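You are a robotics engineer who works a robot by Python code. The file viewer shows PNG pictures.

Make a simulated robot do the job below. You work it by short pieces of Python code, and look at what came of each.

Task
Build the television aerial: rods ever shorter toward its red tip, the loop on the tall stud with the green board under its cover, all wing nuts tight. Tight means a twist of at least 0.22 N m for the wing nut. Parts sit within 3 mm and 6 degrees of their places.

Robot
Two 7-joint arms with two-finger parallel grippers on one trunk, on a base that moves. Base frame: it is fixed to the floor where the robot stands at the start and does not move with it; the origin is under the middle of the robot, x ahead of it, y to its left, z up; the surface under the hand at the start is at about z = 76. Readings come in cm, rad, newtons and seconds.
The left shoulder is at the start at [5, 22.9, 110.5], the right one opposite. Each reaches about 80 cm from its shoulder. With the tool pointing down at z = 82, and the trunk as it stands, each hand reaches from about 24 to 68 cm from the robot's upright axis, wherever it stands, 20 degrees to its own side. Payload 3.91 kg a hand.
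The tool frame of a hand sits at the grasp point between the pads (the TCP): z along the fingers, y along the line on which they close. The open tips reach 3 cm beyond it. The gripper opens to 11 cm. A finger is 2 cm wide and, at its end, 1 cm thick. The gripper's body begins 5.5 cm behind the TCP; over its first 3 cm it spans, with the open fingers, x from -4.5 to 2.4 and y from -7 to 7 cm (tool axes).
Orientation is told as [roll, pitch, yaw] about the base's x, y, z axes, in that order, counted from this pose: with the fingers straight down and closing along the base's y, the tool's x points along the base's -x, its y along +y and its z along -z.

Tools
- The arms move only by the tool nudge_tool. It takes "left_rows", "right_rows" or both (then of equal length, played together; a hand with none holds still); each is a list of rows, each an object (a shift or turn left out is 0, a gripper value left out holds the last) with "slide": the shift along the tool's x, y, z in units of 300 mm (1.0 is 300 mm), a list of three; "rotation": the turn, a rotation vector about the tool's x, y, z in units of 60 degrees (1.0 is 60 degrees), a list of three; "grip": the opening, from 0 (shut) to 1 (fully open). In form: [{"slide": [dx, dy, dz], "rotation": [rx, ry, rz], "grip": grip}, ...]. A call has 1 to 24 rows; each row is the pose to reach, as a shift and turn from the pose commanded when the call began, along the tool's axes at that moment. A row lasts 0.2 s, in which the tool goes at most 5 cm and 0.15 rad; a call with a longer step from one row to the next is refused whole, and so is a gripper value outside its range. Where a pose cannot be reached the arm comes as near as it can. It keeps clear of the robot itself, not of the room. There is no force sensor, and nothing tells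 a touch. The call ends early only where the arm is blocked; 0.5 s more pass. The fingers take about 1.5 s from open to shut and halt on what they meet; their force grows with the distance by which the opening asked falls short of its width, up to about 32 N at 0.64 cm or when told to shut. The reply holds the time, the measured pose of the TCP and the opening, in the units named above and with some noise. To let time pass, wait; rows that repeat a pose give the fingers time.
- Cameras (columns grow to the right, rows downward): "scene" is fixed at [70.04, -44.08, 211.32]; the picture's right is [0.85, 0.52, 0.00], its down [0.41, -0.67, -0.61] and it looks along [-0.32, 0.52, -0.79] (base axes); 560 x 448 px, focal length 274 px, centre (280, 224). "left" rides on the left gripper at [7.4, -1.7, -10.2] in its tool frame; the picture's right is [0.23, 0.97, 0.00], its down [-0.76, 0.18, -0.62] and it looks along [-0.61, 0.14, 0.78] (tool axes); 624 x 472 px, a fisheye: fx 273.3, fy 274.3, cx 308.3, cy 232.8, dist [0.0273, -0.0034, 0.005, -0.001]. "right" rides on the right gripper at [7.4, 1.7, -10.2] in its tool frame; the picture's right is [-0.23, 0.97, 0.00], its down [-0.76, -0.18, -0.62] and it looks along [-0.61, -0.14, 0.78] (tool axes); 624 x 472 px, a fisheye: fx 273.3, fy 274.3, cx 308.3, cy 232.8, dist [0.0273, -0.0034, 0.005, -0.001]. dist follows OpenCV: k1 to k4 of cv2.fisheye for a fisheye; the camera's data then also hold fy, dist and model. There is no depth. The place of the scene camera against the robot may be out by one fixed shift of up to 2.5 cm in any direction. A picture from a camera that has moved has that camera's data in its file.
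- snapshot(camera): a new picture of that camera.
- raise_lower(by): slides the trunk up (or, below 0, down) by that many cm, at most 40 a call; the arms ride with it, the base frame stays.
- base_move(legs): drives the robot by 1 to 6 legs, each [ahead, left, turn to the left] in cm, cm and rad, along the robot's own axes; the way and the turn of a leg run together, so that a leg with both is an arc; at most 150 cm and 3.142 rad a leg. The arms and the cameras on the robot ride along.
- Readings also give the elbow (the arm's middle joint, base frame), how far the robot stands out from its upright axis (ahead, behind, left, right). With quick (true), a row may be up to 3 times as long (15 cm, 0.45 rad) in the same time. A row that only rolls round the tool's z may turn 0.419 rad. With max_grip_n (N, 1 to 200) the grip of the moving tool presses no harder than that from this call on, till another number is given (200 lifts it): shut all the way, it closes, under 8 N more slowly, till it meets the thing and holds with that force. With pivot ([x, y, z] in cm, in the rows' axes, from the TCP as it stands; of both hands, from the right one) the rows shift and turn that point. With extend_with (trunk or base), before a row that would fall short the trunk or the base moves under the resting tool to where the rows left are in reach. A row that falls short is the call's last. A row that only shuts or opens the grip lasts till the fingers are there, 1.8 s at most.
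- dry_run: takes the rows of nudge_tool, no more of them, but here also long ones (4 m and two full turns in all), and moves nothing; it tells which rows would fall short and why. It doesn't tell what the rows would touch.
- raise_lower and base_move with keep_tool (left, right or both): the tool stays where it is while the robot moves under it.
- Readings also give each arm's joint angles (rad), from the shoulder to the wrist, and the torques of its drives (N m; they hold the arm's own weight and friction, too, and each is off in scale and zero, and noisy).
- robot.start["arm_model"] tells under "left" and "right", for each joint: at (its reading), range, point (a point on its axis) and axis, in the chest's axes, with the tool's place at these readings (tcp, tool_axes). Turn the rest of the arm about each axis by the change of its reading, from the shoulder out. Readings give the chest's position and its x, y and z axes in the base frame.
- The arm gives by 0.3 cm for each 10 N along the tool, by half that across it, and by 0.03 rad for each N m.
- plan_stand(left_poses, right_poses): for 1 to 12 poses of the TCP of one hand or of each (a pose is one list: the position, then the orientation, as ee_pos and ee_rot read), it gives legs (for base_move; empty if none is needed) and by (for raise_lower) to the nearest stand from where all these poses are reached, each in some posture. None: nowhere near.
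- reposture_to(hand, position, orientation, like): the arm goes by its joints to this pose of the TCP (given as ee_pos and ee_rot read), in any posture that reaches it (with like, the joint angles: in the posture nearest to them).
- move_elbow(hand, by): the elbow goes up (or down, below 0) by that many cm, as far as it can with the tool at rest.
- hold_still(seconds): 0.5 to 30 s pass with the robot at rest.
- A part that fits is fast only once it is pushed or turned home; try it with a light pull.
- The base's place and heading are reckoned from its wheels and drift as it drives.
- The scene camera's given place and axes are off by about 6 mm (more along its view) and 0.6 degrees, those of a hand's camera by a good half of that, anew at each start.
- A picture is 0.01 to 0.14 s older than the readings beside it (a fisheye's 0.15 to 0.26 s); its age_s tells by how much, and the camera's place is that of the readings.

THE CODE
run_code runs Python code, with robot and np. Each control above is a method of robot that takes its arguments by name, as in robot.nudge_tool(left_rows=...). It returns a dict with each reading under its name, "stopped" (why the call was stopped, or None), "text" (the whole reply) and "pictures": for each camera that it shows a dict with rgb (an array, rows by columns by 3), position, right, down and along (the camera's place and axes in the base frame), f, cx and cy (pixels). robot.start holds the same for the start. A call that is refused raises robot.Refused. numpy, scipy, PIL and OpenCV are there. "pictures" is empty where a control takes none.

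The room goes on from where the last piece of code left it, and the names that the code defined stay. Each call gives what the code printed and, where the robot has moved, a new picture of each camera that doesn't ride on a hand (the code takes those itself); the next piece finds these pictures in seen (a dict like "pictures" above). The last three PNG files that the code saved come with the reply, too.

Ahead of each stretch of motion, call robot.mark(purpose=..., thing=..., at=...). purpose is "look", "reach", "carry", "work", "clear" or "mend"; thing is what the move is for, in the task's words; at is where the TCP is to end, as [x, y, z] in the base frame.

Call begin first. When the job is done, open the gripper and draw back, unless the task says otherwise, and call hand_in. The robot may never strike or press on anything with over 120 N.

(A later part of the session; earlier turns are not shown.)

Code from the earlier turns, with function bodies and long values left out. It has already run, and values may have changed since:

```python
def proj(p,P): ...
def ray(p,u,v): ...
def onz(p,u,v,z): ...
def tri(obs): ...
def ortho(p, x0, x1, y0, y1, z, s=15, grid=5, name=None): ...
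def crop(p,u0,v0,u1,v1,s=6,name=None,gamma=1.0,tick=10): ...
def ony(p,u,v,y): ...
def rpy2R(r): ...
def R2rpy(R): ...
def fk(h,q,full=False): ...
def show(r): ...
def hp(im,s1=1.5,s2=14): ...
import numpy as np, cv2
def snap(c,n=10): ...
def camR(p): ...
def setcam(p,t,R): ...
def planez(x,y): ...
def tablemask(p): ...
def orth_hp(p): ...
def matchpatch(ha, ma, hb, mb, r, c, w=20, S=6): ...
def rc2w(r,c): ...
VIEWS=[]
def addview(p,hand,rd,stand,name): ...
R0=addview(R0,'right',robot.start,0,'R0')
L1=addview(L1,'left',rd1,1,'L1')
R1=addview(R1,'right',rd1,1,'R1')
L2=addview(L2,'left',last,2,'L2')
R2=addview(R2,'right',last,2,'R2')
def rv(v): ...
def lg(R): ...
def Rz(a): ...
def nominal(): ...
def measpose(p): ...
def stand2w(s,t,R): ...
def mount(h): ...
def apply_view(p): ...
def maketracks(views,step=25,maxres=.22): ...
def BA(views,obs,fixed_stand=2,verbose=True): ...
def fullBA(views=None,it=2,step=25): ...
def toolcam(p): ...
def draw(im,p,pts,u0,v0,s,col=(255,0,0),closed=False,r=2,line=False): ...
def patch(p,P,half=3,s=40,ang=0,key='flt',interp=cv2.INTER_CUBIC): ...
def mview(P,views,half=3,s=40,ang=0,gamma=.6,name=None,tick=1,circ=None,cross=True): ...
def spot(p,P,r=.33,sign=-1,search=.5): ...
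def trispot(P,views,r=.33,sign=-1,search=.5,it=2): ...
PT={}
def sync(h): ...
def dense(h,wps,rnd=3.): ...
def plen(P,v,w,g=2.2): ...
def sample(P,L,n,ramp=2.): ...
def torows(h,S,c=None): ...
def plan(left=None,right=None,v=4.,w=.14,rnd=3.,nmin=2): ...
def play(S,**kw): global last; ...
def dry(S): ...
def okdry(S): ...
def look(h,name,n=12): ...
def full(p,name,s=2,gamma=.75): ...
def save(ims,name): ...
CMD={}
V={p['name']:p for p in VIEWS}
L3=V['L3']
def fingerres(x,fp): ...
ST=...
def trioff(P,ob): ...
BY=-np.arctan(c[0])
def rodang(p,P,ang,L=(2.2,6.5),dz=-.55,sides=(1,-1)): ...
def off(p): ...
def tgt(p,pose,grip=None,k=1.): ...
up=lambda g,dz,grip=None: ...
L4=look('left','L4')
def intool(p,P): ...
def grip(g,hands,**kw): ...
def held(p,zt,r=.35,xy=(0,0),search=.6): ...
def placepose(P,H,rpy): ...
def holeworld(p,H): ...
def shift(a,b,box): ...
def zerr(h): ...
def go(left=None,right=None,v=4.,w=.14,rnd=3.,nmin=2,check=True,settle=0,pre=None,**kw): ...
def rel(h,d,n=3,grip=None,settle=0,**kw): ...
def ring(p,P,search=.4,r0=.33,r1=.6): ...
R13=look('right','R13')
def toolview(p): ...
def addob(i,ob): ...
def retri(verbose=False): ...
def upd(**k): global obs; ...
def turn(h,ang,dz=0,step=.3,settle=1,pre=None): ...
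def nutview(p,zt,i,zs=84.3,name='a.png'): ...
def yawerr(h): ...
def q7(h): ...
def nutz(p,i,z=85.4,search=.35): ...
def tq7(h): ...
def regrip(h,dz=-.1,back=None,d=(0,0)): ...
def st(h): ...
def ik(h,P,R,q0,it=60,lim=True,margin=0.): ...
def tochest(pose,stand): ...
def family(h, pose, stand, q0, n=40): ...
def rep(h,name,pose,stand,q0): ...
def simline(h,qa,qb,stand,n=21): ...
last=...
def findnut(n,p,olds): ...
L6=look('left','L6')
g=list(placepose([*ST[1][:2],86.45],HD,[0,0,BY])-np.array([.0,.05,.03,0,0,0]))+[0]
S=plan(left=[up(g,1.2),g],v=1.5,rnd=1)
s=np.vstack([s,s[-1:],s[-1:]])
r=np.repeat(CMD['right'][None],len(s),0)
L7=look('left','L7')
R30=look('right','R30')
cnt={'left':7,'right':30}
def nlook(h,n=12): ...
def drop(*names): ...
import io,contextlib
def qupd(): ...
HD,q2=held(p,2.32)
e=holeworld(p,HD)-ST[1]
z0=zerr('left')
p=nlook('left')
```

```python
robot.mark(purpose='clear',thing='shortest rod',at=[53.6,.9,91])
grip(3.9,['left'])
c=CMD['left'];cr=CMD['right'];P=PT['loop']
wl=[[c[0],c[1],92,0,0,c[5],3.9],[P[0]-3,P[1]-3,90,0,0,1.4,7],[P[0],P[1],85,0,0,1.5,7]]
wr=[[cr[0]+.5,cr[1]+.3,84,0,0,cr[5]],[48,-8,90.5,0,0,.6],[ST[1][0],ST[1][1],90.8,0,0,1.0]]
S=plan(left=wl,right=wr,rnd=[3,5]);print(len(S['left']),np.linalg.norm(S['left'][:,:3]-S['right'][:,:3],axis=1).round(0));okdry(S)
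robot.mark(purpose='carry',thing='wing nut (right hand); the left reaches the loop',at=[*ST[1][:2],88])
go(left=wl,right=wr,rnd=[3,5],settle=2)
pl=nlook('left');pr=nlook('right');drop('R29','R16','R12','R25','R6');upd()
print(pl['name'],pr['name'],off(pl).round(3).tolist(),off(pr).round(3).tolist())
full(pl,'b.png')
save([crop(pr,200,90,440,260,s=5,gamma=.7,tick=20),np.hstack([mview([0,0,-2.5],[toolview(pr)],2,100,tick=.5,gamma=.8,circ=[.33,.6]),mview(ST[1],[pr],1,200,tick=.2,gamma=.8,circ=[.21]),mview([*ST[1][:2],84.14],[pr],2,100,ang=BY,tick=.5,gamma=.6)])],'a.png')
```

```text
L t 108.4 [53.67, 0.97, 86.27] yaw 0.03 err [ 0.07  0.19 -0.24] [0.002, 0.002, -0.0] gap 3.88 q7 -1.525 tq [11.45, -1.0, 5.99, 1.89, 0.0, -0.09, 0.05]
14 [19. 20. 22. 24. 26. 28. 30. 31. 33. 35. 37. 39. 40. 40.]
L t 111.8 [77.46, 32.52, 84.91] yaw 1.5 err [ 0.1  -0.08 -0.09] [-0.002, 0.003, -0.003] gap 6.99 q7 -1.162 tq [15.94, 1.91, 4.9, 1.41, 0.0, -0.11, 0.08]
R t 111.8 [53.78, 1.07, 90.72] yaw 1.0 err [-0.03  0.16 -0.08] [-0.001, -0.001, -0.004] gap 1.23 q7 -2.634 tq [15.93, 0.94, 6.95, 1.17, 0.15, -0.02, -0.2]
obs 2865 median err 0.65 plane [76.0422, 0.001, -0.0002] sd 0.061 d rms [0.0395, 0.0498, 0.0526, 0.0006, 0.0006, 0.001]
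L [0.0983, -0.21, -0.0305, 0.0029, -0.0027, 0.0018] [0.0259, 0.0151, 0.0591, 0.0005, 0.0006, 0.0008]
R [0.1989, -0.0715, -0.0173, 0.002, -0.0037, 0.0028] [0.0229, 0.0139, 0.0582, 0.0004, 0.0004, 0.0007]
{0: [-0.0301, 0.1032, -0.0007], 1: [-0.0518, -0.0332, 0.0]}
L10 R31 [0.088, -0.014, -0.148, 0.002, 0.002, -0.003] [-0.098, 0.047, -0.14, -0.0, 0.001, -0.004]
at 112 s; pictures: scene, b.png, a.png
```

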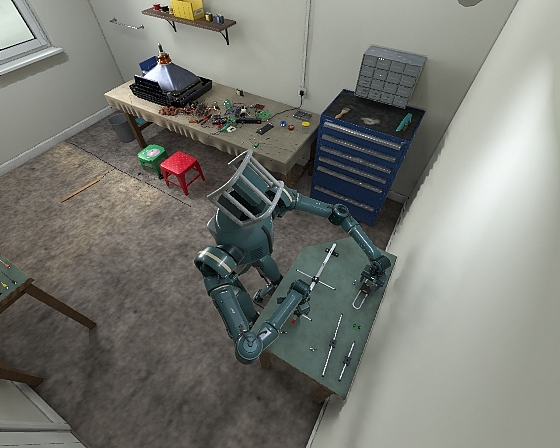

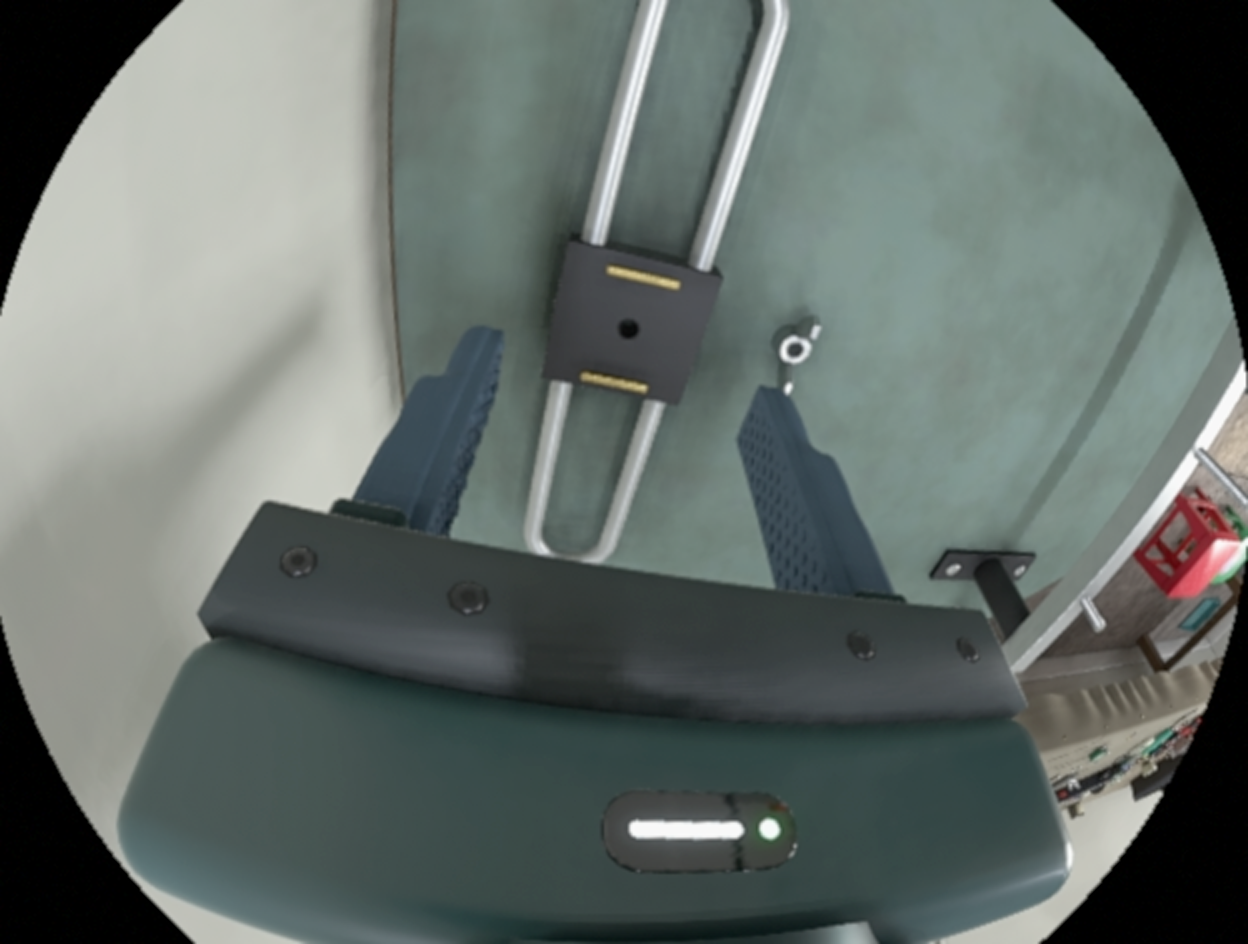

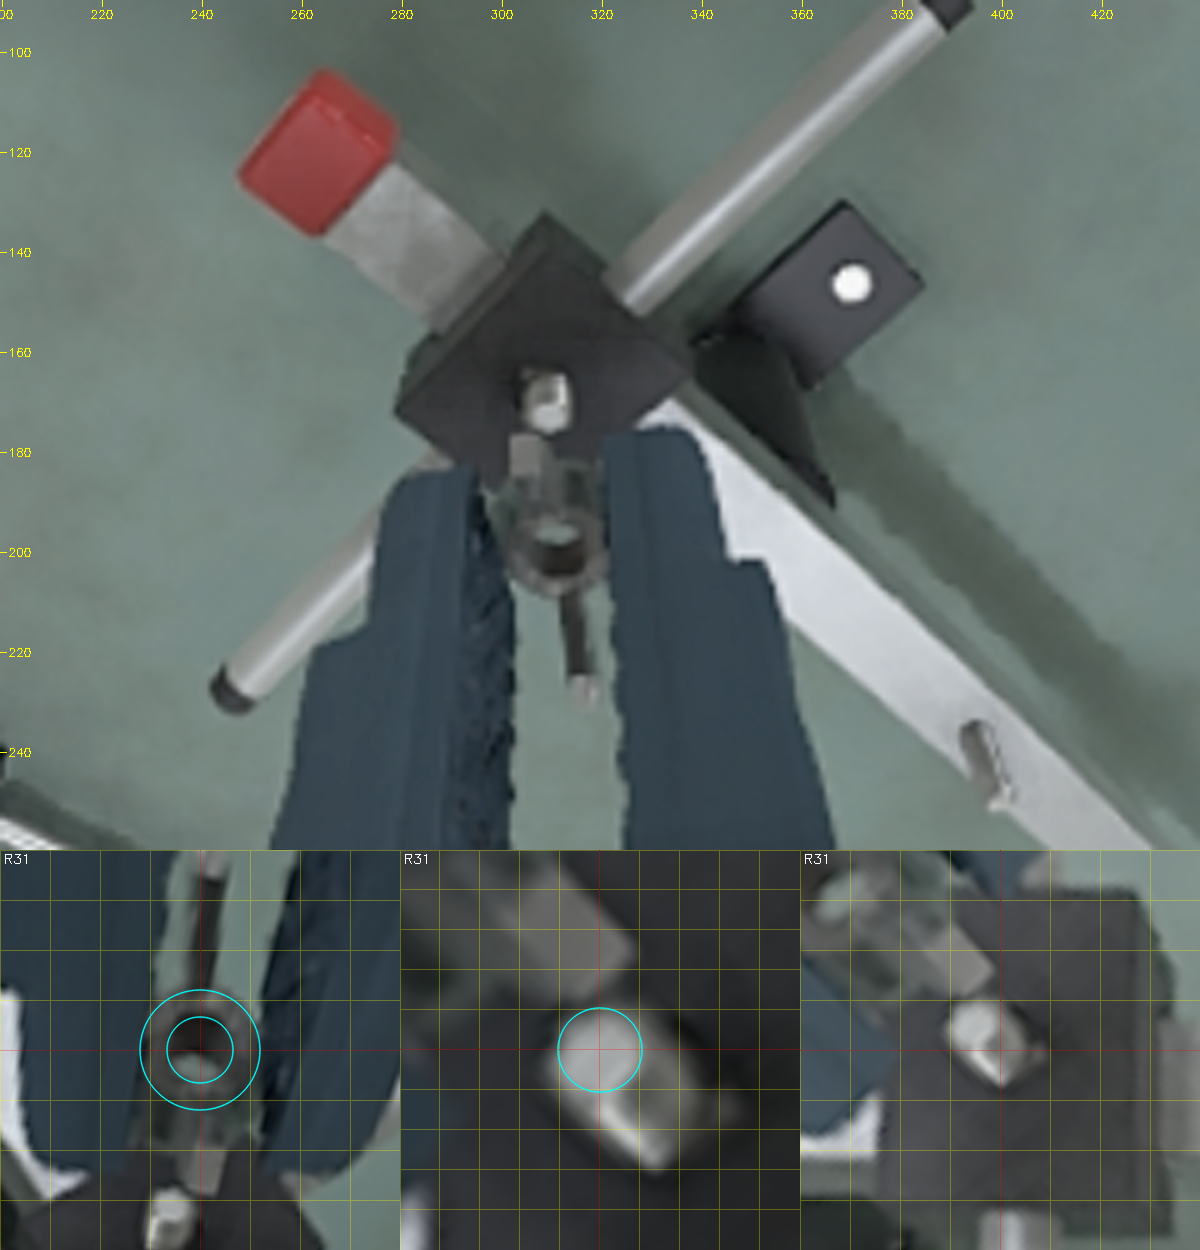

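```python
L10=V['L10'];R31=V['R31']
PT['loop'],e=trispot(PT['loop'],[R0,R1,R2,L1,L2,L3,L4,L10],r=.35,search=.4);print(PT['loop'],e)
P=spot(L10,PT['loop'],.35)[0];print(P)
def tubeang(p,P,ang,offs=(1.8,-1.8),L=(3.3,9),sides=(1,-1)):
    return [np.round(rodang(p,P+Rz(ang)@[0,o,0],ang,L,sides=sides),3).tolist() for o in offs]
print(tubeang(L10,P,1.5))
save([np.hstack([mview(P,[L10],3.2,100,ang=1.505,tick=.5),mview(P+[0,0,.25],[L10],3.2,100,ang=1.505,tick=.5)]),np.hstack([mview(P+[0,0,.25],[L4,R2],3.2,100,ang=1.505,tick=.5)])],'a.png')
print(ring(toolview(R31),[0,0,-2.52],search=.15))
```

```text
[77.34 32.58 77.94] [[-0.07, 0.02], [0.01, -0.01], [-0.02, -0.02], [0.07, -0.02], [-0.01, 0.0], [0.01, 0.01], [-0.01, -0.0], [0.0, 0.0]]
[77.34 32.58 77.94]
[[1.487, -0.029, 46.0, 0.006], [1.487, -0.027, 46.0, 0.005]]
(array([ 0.15, -0.03, -2.52]), np.float32(141.57315))
at 112 s; pictures: a.png
```

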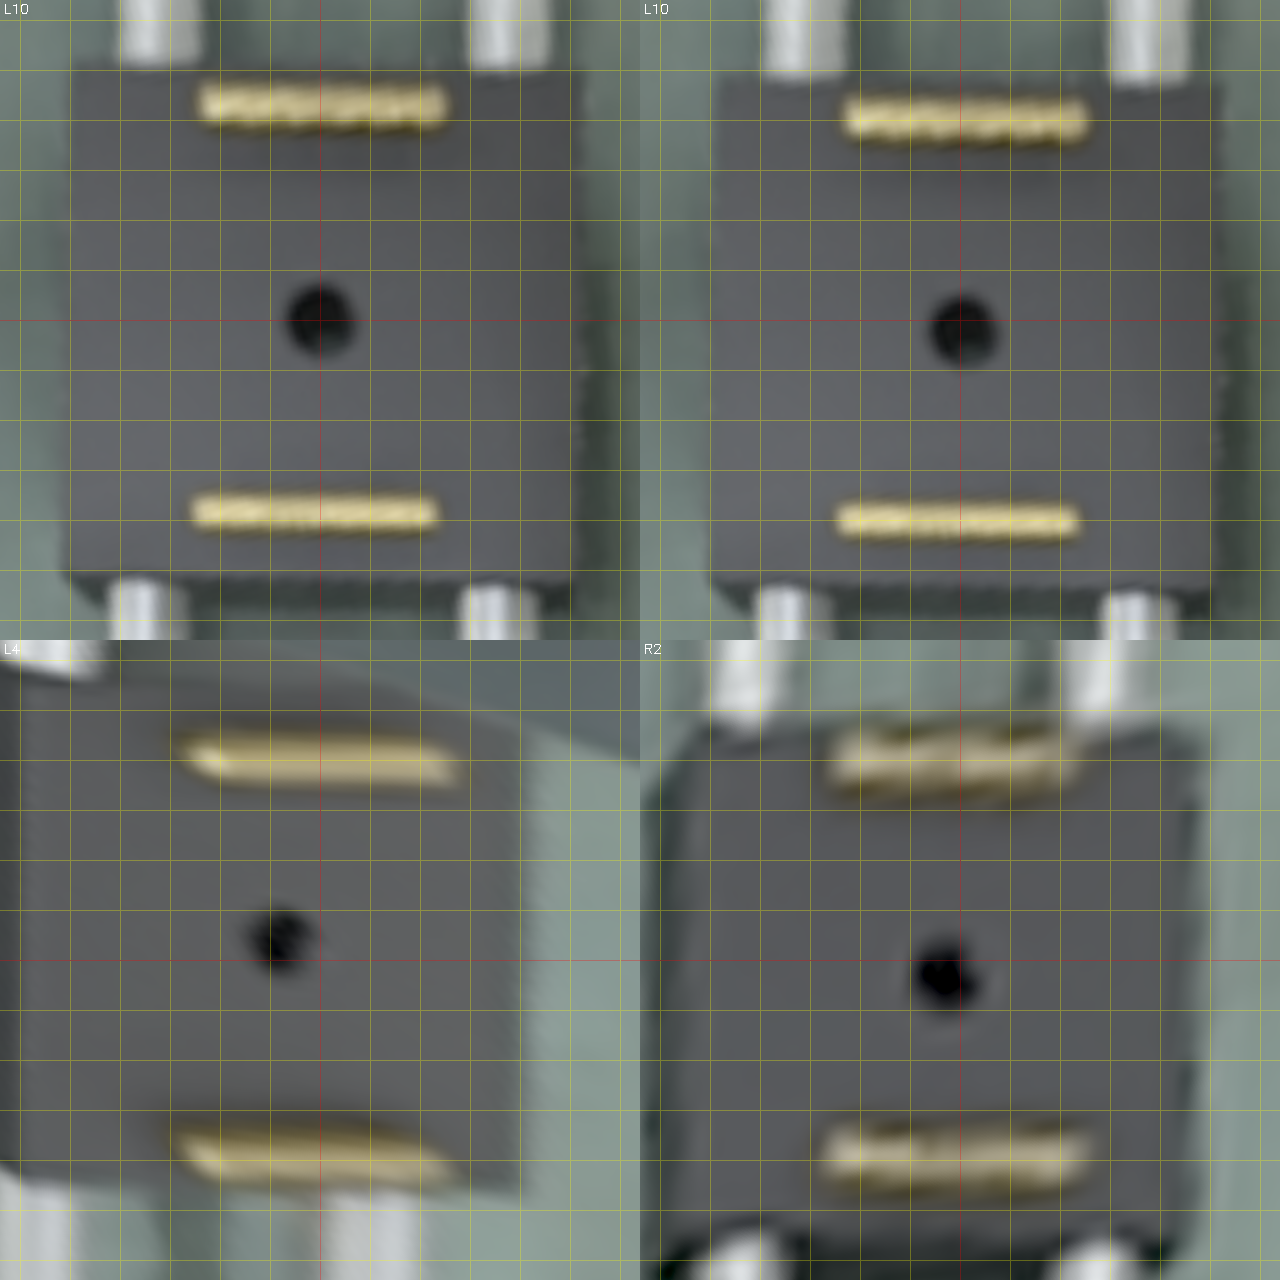

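```python
HN=np.array([-.03,0,3.32])
gl=[P[0]-.04,P[1],P[2]-.75+3+.08,0,0,1.488,6.6]
gr=list(placepose([*ST[1][:2],ST[1][2]+.28],HN,[0,0,1.28])+[.06,-.02,.1,0,0,0])
S=plan(left=[up(gl,2),gl],right=[gr],v=1.8,rnd=1);okdry(S)
play({h:np.vstack([s,s[-1:],s[-1:]]) for h,s in S.items()})
pl=nlook('left');pr=nlook('right');qupd()
Pl=spot(pl,PT['loop'],.35)[0];print(pl['name'],'loop hole in tool',intool(pl,Pl),Pl);e=holeworld(pr,HN)-ST[1];print(pr['name'],e,off(pr).round(3).tolist())
save(np.hstack([crop(pl,220,120,400,260,s=4,gamma=.7,tick=20),crop(pr,240,120,380,260,s=4,gamma=.7,tick=20)]),'a.png')
```

```text
L t 113.3 [77.19, 32.73, 80.21] yaw 1.49 err [-0.11  0.15 -0.06] [0.001, 0.002, 0.0] gap 6.65 q7 -1.199 tq [16.11, 1.79, 4.8, 1.42, 0.09, -0.05, 0.05]
R t 113.3 [53.98, 0.68, 88.62] yaw 1.28 err [ 0.11 -0.18  0.01] [0.0, 0.0, 0.001] gap 1.23 q7 -2.923 tq [16.04, 0.07, 6.66, 1.84, 0.16, 0.02, -0.04]
L11 loop hole in tool [ 0.08 -0.25  2.27] [77.36 32.57 77.94]
R32 [ 0.13 -0.08  0.34] [0.081, -0.067, -0.052, 0.0, -0.0, -0.0]
at 113 s; pictures: scene, a.png
```

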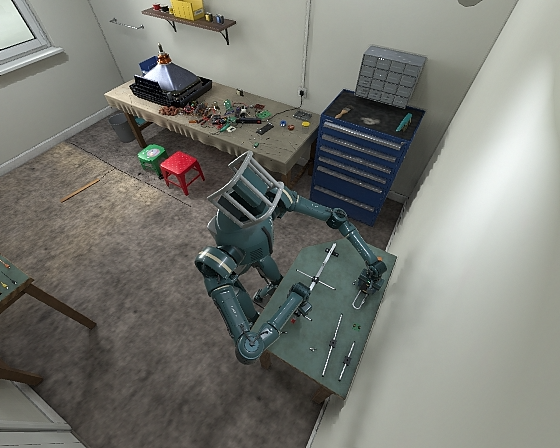

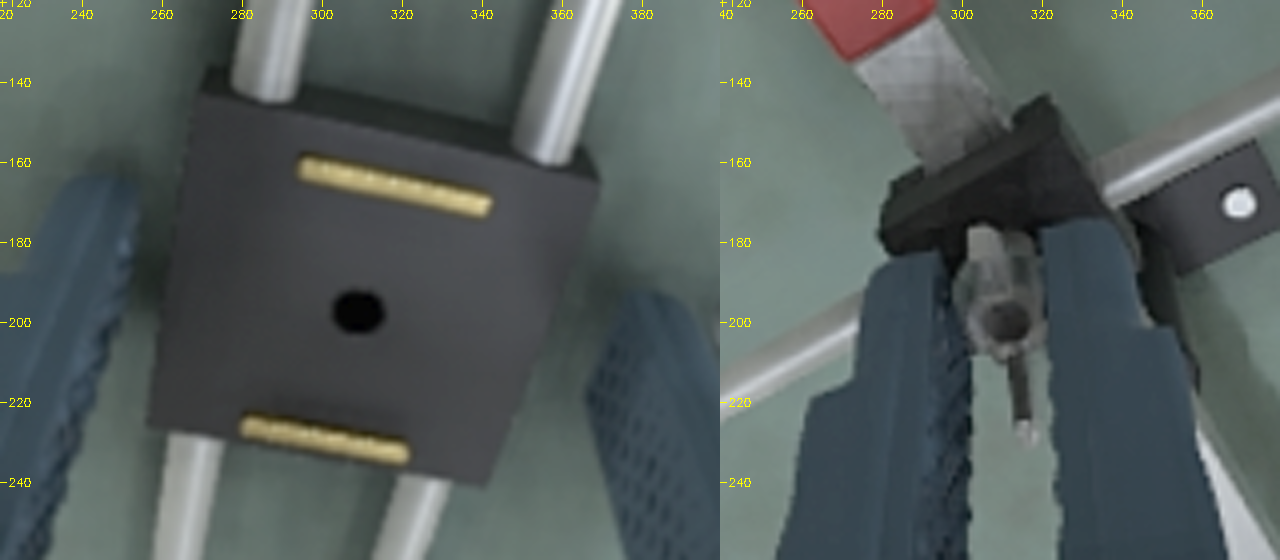

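```python
r=CMD['right'].copy();r1=r.copy();r1[:3]+=[-.1,.06,-.15];l=CMD['left'].copy();l[:2]+=[.1,0];l[6]=0
play({'right':np.array([(r+r1)/2,r1,r1,r1,r1]),'left':np.array([l]*5)})
pr=nlook('right');drop('R32','R30');qupd();e=holeworld(pr,HN)-ST[1];print(pr['name'],e)
if np.hypot(*e[:2])<.1:
    rel('right',[-e[0]*.5,-e[1]*.5,-e[2]-.5],3,settle=2)
    pr=nlook('right');qupd();e=holeworld(pr,HN)-ST[1];print(pr['name'],e,off(pr).round(3).tolist(),nutz(pr,1));nutview(pr,2.52,1,84.14)
```

```text
R t 114.4 [53.73, 0.86, 88.33] yaw 1.28 err [-0.04 -0.06 -0.13] [-0.001, -0.001, -0.001] gap 1.23 q7 -2.915 tq [17.1, 0.42, 7.04, 1.72, 0.21, 0.1, -0.13]
L t 114.4 [77.26, 32.72, 80.23] yaw 1.49 err [-0.14  0.14 -0.04] [0.001, 0.002, 0.001] gap 5.1 q7 -1.204 tq [16.27, 1.79, 4.82, 1.3, 0.11, -0.04, 0.03]
R33 [-0.09  0.03  0.14]
R t 115.5 [53.74, 0.81, 87.94] yaw 1.28 err [-0.07 -0.1   0.12] [-0.002, -0.003, -0.001] gap 1.23 q7 -2.916 tq [14.42, 0.84, 5.42, 1.22, 0.08, -0.18, -0.1]
R34 [-0.01  0.01 -0.36] [-0.017, -0.011, 0.05, -0.002, 0.001, -0.001] (np.float64(85.397), [-0.016, 0.009], 220)
at 116 s; pictures: scene, a.png
```

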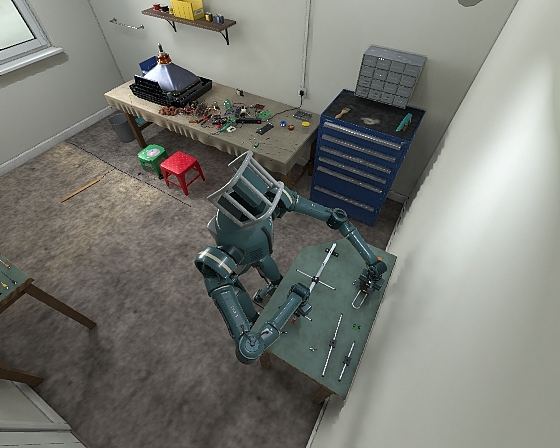

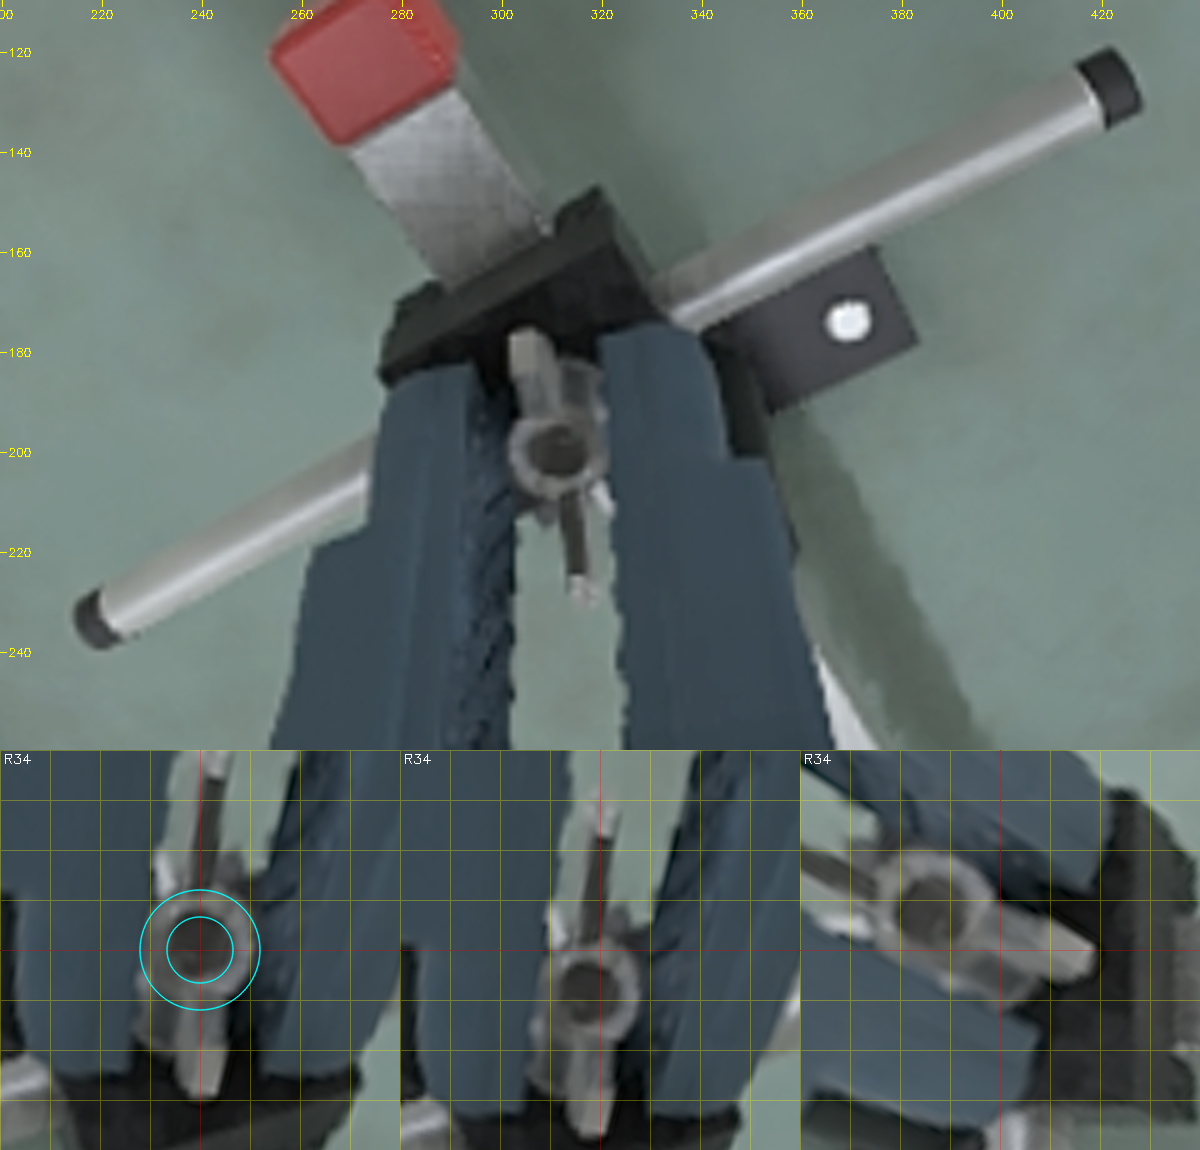

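```python
SG={'right':1,'left':-1}
def room(h): return 2.94-SG[h]*q7(h)
def stroke(h,ang=None,pre=None,settle=0):
    return turn(h,-(room(h) if ang is None else min(ang,room(h))),step=.41,settle=settle,pre=pre)
def regrip(h,dz=-.1,back=None,d=(0,0),op=3.9):
    c=CMD[h].copy();c[6]=op;S=[c.copy()]
    if back is None: back=SG[h]*q7(h)+2.95
    n=int(np.ceil(back/.415))+1;sp=np.ones(n);sp[0]=sp[-1]=.5
    for a in np.cumsum(sp)/sp.sum():
        s=c.copy();s[5]+=back*a;S.append(s)
    s=s.copy();s[2]+=dz;s[:2]+=d;s[6]=op-.7;S.append(s);s=s.copy();s[6]=0;S.append(s)
    return play({h:np.array(S)})
def tight(h,base=0.): return SG[h]*tq7(h)-base
def check(h,i,z,zt=2.5,zs=84.14,name='a.png'):
    p=nlook(h);qupd();print(p['name'],'nut',nutz(p,i,z),'T-stud',np.round(p['T']-ST[i],2));nutview(p,zt,i,zs,name);VIEWS.pop();return p
robot.mark(purpose='work',thing='wing nut',at=[*ST[1][:2],87.5])
stroke('right',settle=2);check('right',1,85.3,name='b.png')
assert tight('right')<.15
regrip('right',dz=-.02);stroke('right')
assert tight('right')<.15
regrip('right',dz=-.1);stroke('right',settle=2);p=check('right',1,85.1)
```

```text
R t 119.2 [53.81, 0.83, 87.85] yaw -4.58 err [ 0.   -0.08  0.03] [0.007, -0.003, -0.002] gap 1.24 q7 2.805 tq [13.65, 2.52, 5.6, 2.61, 0.23, 0.84, -0.05]
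R35 nut (np.float64(85.201), [-0.037, 0.003], 184) T-stud [-0.03 -0.05  2.9 ]
R t 124.4 [53.84, 0.79, 87.72] yaw 1.18 err [ 0.03 -0.12 -0.08] [0.002, 0.005, 0.003] gap 1.25 q7 -2.827 tq [16.67, 1.64, 6.9, 0.55, -0.24, 0.23, -0.1]
R t 128.0 [53.88, 0.79, 87.7] yaw -4.59 err [ 0.07 -0.12 -0.1 ] [0.005, -0.001, -0.003] gap 1.24 q7 2.82 tq [16.48, 2.4, 7.2, 3.31, 0.01, 1.16, -0.03]
R t 132.6 [53.94, 0.9, 87.51] yaw 1.18 err [ 0.13 -0.01 -0.19] [0.005, -0.001, 0.005] gap 1.27 q7 -2.824 tq [16.94, 1.82, 6.45, 1.34, -0.12, 0.31, -0.01]
R t 136.3 [53.89, 0.79, 87.53] yaw -4.58 err [ 0.08 -0.12 -0.17] [0.01, -0.003, -0.004] gap 1.27 q7 2.817 tq [16.67, 2.54, 7.14, 3.29, 0.1, 1.11, -0.05]
R36 nut (np.float64(85.006), [-0.042, 0.004], 166) T-stud [-0.03  0.04  2.54]
at 136 s; pictures: scene, b.png, a.png
```

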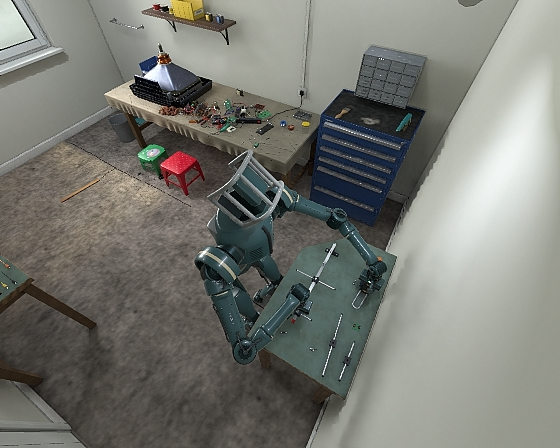

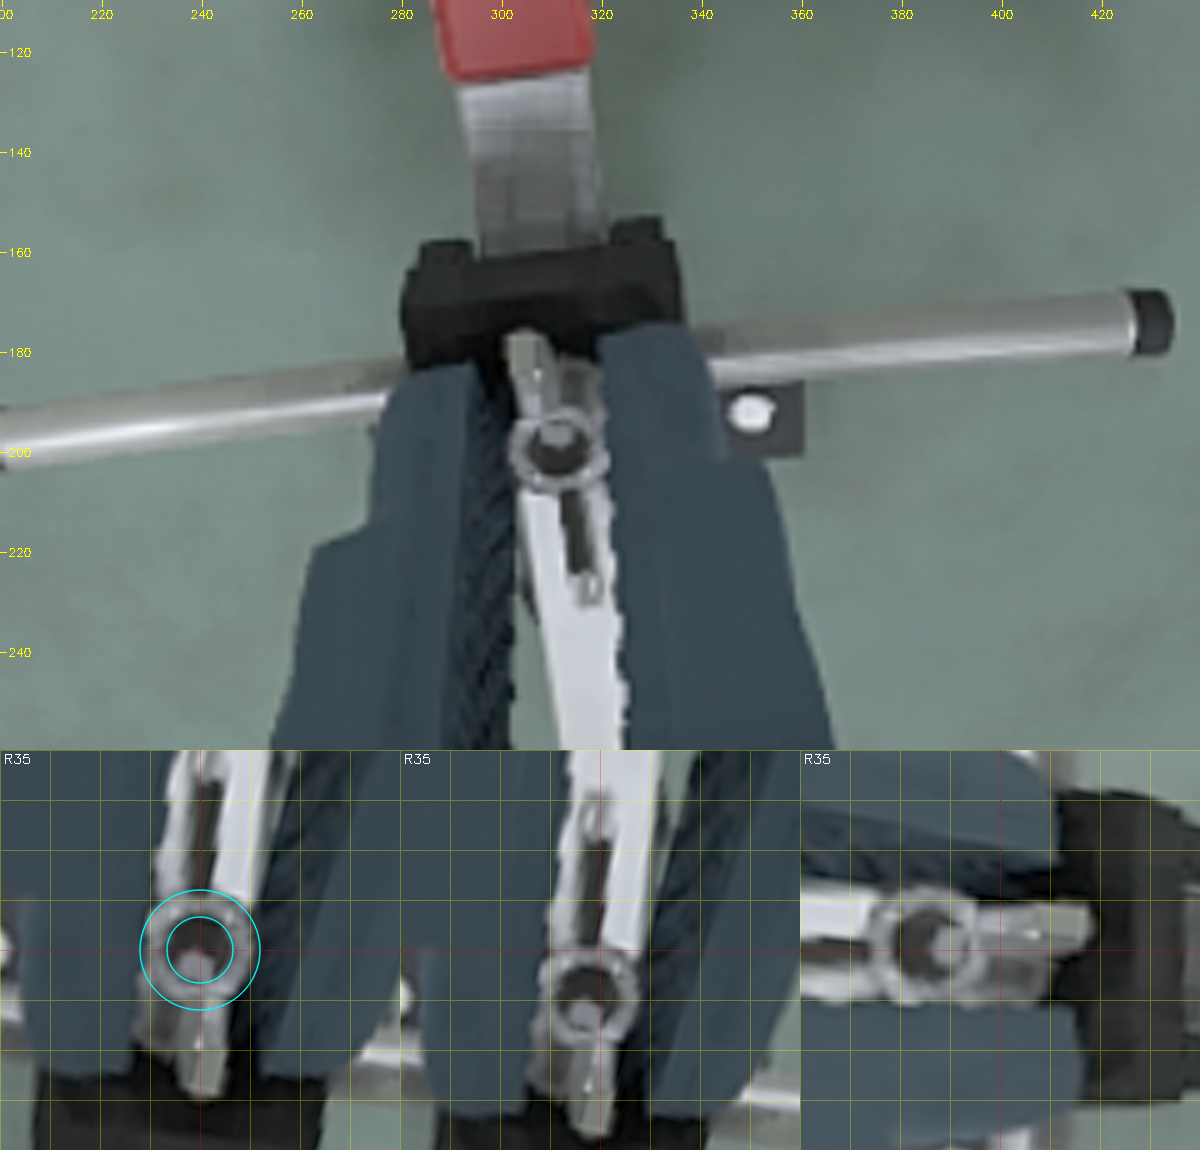

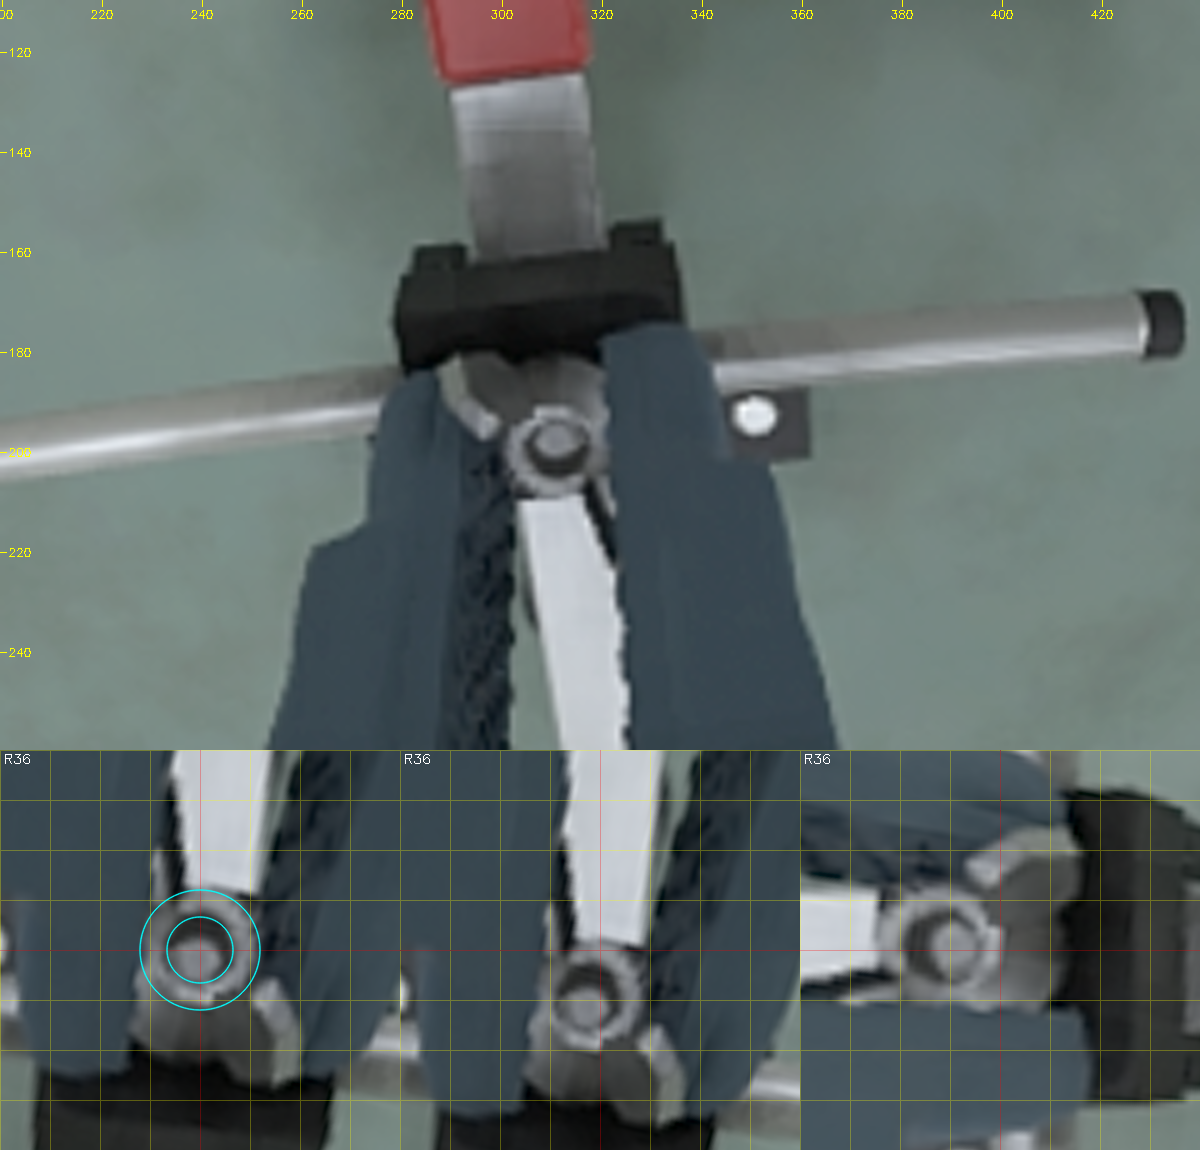

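```python
def finish(h,first=0.,base=-.02,goal=.42):
    # turn within this stroke; True once tight
    g0=last[h+'_finger_gap']
    if first: stroke(h,first)
    while True:
        t=tight(h,base)
        if t>goal or last[h+'_finger_gap']>g0+.25: return True
        if room(h)<.1: return False
        if t>.1: 
            a=min(max(.1,min(.3,(goal+.04-t)*.9)),room(h));rel(h,[0,0,0,0,0,-a],1)
        else:
            a=min(.6,room(h));rel(h,[0,0,0,0,0,-a],2)
regrip('right',dz=-.08,d=(0,-.02))
done=finish('right',3.9)
if not done:
    regrip('right',dz=-.05,back=2.8);done=finish('right')
print(done)
last=robot.hold_still(seconds=.5);st('right');p=check('right',1,84.95)
```

```text
R t 141.3 [53.83, 0.94, 87.69] yaw 1.19 err [0.02 0.05 0.07] [0.004, 0.001, 0.003] gap 1.23 q7 -2.831 tq [16.5, 1.3, 7.08, 0.45, -0.21, 0.16, -0.15]
R t 144.1 [53.78, 0.9, 87.51] yaw -2.71 err [-0.03  0.01 -0.11] [0.003, -0.005, -0.005] gap 1.22 q7 1.018 tq [16.79, 0.97, 7.55, 2.6, -0.1, 0.29, -0.03]
R t 144.8 [53.78, 0.9, 87.5] yaw -3.31 err [-0.03  0.01 -0.12] [-0.002, -0.003, 0.002] gap 1.22 q7 1.59 tq [15.93, 1.42, 7.25, 1.82, -0.24, 0.43, 0.0]
R t 145.6 [53.78, 0.9, 87.49] yaw -3.91 err [-0.03  0.01 -0.13] [-0.001, -0.004, -0.0] gap 1.22 q7 2.171 tq [14.5, 1.48, 6.26, 3.06, 0.18, 0.43, -0.01]
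R t 146.4 [53.78, 0.9, 87.48] yaw -4.51 err [-0.03  0.01 -0.14] [0.002, -0.005, 0.002] gap 1.22 q7 2.751 tq [14.4, 2.82, 6.2, 3.09, 0.09, 0.73, 0.0]
R t 147.2 [53.77, 0.88, 87.48] yaw -4.7 err [-0.04 -0.01 -0.14] [0.004, -0.005, -0.003] gap 1.22 q7 2.934 tq [14.15, 2.33, 5.82, 3.05, 0.16, 0.92, 0.03]
R t 150.8 [53.79, 0.69, 87.56] yaw -1.9 err [-0.02 -0.2  -0.01] [0.003, -0.0, 0.004] gap 1.22 q7 0.211 tq [15.58, 1.16, 6.7, 2.02, 0.19, 0.02, -0.09]
R t 151.6 [53.74, 0.86, 87.44] yaw -2.5 err [-0.07 -0.03 -0.13] [0.005, 0.005, 0.004] gap 1.21 q7 0.798 tq [16.05, 0.54, 7.06, 1.27, -0.34, -0.15, 0.26]
R t 152.2 [53.74, 0.9, 87.44] yaw -2.67 err [-0.07  0.01 -0.13] [-0.0, 0.004, 0.012] gap 1.22 q7 0.953 tq [16.16, 0.28, 7.75, 1.8, -0.34, -0.19, 0.42]
True
R t 152.7 [53.74, 0.88, 87.44] yaw -2.67 err [-0.07 -0.01 -0.13] [0.007, 0.004, 0.007] gap 1.22 q7 0.955 tq [16.51, 1.82, 7.5, 1.82, -0.62, -0.21, 0.2]
R37 nut (np.float64(84.969), [-0.046, 0.205], 98) T-stud [-0.21 -0.13  2.59]
at 153 s; pictures: scene, a.png
```

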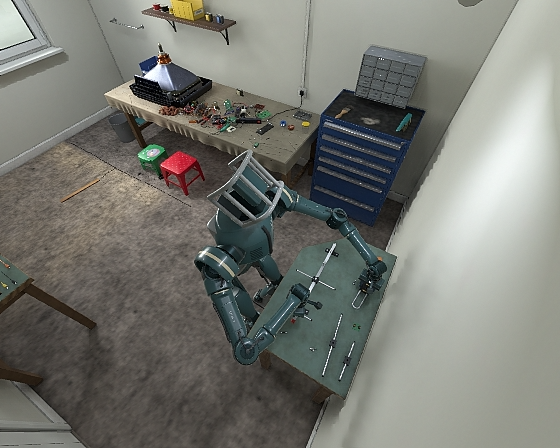

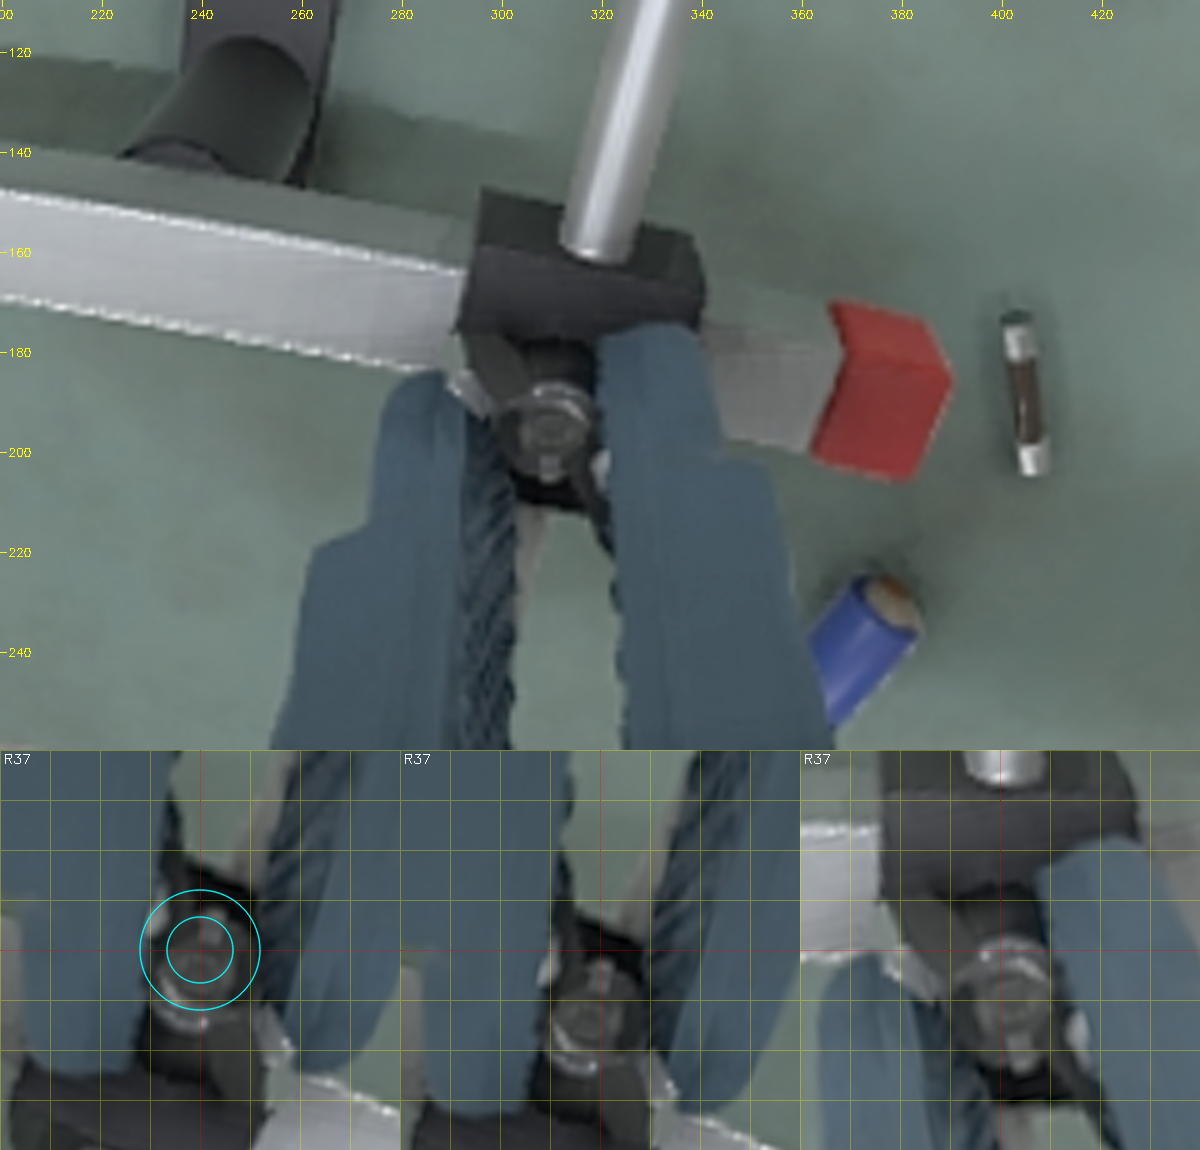

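```python
rel('right',[0,0,0,0,0,-.13],1,settle=1)
last=robot.hold_still(seconds=.5);st('right')
```

```text
R t 153.2 [53.74, 0.9, 87.44] yaw -2.8 err [-0.07  0.01 -0.13] [0.006, 0.004, 0.01] gap 1.25 q7 1.077 tq [14.72, 1.77, 6.16, 1.18, -0.28, 0.43, 0.53]
R t 153.7 [53.74, 0.9, 87.44] yaw -2.8 err [-0.07  0.01 -0.13] [0.006, 0.003, 0.008] gap 1.25 q7 1.08 tq [14.94, 2.36, 5.87, 1.12, -0.27, 0.43, 0.39]
at 154 s; pictures: scene
```

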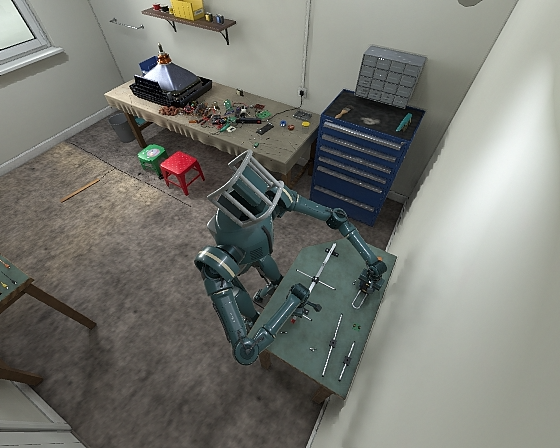

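```python
pl=nlook('left');qupd();Pl=spot(pl,PT['loop'],.35)[0];HL=intool(pl,Pl);print('loop hole',HL,tubeang(pl,Pl,1.487,sides=(-1,),L=(3.3,8)),R2rpy(pl['TR']))
L5=V['L5']
for n,vs in[('A',[R0,R1,R2,L1,L2,R13,L5]),('C',[R0,R1,R2,L2,L5])]:
    PT[n],e=trispot(PT[n],vs,r=.35,search=.4);print(n,PT[n],e)
print(rodang(R2,PT['C'],1.59,(2.2,8),sides=(1,)),rodang(R1,PT['C'],1.59,(2.2,8)),rodang(R2,PT['A'],1.7,(2.2,12)))
PC=PT['C'].copy();PC[2]=planez(*PC[:2])+1.9
def gripC(PC,yaw,beta=.175):
    R=rpy2R([0,-beta,yaw]);rod=PC-[0,0,.55];return np.r_[rod-R@[-1.62,0,2.5],0,-beta,yaw]
gC=gripC(PC,.022);aC=gC.copy();aC[:3]-=rpy2R(gC[3:])[:,2]*4.5;print(gC,aC)
cr=CMD['right'].copy();c=CMD['left']
gl=placepose([*ST[4][:2],ST[4][2]+.5+1.1],HL,[0,0,BY])
wl=[[c[0]-1,c[1],86,0,0,c[5]],[c[0]-8,c[1]-.7,93,0,0,1.05],[gl[0],gl[1],93,0,0,BY],list(gl)]
wr=[[cr[0],cr[1],92,0,0,cr[5]+.3,4.5],[aC[0]-3,aC[1],89,0,-.15,-.2,5],list(aC)+[5]]
S=plan(left=wl,right=wr,rnd=[3,4,1.5]);print(len(S['left']));dry(S);okdry(S)
print(np.round(S['left'][:,[0,1,2,5]],2).T)
```

```text
loop hole [0.09 0.01 2.27] [[1.48, -0.017, 19.0, 0.004], [1.479, -0.045, 19.0, 0.003]] [ 0.   -0.    1.49]
A [73.94 -0.99 77.91] [[-0.01, 0.02], [-0.02, -0.01], [0.0, -0.02], [0.01, 0.01], [-0.01, 0.01], [0.02, 0.01], [0.0, 0.0]]
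C [82.39 -4.35 77.97] [[-0.03, 0.01], [0.03, 0.02], [-0.03, -0.03], [0.04, -0.0], [0.0, 0.0]]
(np.float64(1.5976633297261356), np.float64(0.02714906221819586), 24, np.float64(0.014489441722446973)) (np.float64(1.5968518736852997), np.float64(0.03903863677916378), 48, np.float64(0.016999449977721137)) (np.float64(1.7005045797786806), np.float64(0.026791360402337688), 80, np.float64(0.018261125919526788))
[80.36 -4.39 79.58  0.   -0.17  0.02] [79.58 -4.41 84.01  0.   -0.17  0.02]
22
dry left 22 every row is in reach
dry right 22 every row is in reach
[[77.26 76.91 76.23 74.99 73.64 72.32 70.99 69.67 68.34 67.02 65.7  64.38 63.06 61.74 60.42 59.1  57.77 56.45 55.13 53.81 53.17 53.17]
 [32.58 32.58 32.55 32.44 32.31 32.18 32.04 31.9  31.75 31.59 31.44 31.28 31.12 30.96 30.79 30.63 30.47 30.31 30.15 29.99 29.92 29.92]
 [81.09 83.07 85.34 87.34 88.76 90.08 91.24 92.04 92.57 92.88 92.99 93.   93.   93.   93.   93.   93.   93.   93.   92.85 91.31 90.48]
 [ 1.49  1.49  1.47  1.4   1.32  1.23  1.15  1.07  0.98  0.9   0.82  0.73  0.65  0.57  0.49  0.4   0.32  0.24  0.15  0.07  0.03  0.03]]
at 154 s; pictures: scene
```

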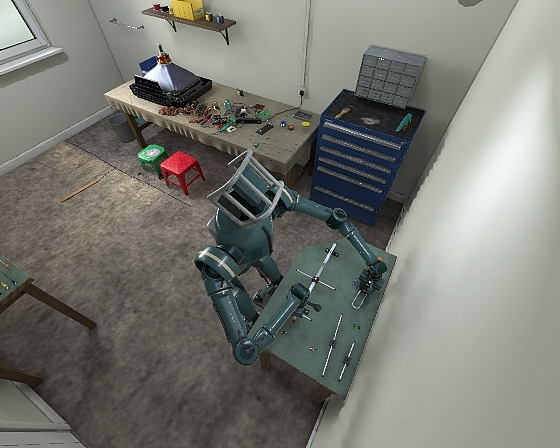

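```python
robot.mark(purpose='clear',thing='wing nut',at=[*cr[:2],92])
grip(3.9,['right'])
robot.mark(purpose='carry',thing='loop (left hand); the right reaches the 18 cm rod',at=[gl[0],gl[1],86.4])
go(left=wl,right=wr,rnd=[3,4,1.5],settle=2)
pl=nlook('left');pr=nlook('right');drop('R33','L11','R14');upd()
HL2,q2=held(pl,HL[2]);print(pl['name'],HL2,holeworld(pl,HL2)-ST[4],R2rpy(pl['TR']),tubeang(q2,HL2*[-1,1,-1],0,sides=(-1,),L=(3.3,8)))
X,e=trispot(PT['C'],[R0,R1,R2,L2,L5,pr],r=.35,search=.4);print(pr['name'],X,e,planez(*X[:2]),off(pr).round(3).tolist())
full(pr,'b.png');full(pl,'a.png')
```

```text
R t 154.4 [53.75, 0.7, 87.39] yaw -2.8 err [-0.06 -0.19 -0.18] [-0.003, -0.001, -0.0] gap 3.95 q7 1.091 tq [16.26, 0.56, 6.45, 2.84, 0.11, 0.03, -0.04]
L t 159.3 [53.23, 30.1, 90.51] yaw 0.03 err [0.06 0.18 0.03] [-0.005, 0.002, -0.0] gap 5.1 q7 -1.908 tq [9.72, 1.9, 5.85, 1.57, 0.14, 0.0, 0.04]
R t 159.3 [79.67, -4.37, 83.97] yaw 0.02 err [ 0.09  0.04 -0.04] [0.003, 0.002, -0.001] gap 4.95 q7 -2.471 tq [23.51, 0.94, 5.6, 1.32, -0.01, -0.18, -0.03]
obs 2981 median err 0.66 plane [76.0435, 0.0009, -0.0002] sd 0.059 d rms [0.0412, 0.0511, 0.054, 0.0006, 0.0006, 0.0009]
L [0.0933, -0.2001, -0.0287, 0.0033, -0.0024, 0.0018] [0.0237, 0.0143, 0.057, 0.0005, 0.0005, 0.0007]
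R [0.2163, -0.0698, -0.0094, 0.0017, -0.0037, 0.003] [0.0216, 0.0135, 0.0562, 0.0004, 0.0004, 0.0007]
{0: [-0.0273, 0.105, -0.0007], 1: [-0.0521, -0.0327, 0.0001]}
L13 [0.04 0.02 2.27] [0.15 0.25 1.54] [-0.    0.    0.03] [[-0.009, -0.019, 19.0, 0.008], [-0.008, -0.039, 19.0, 0.007]]
R38 [82.37 -4.36 77.95] [[0.02, 0.03], [0.06, 0.02], [0.0, -0.03], [0.08, -0.02], [0.05, -0.02], [-0.02, -0.0]] 76.06700083873432 [0.064, -0.007, 0.028, 0.002, 0.002, -0.001]
at 159 s; pictures: scene, b.png, a.png
```

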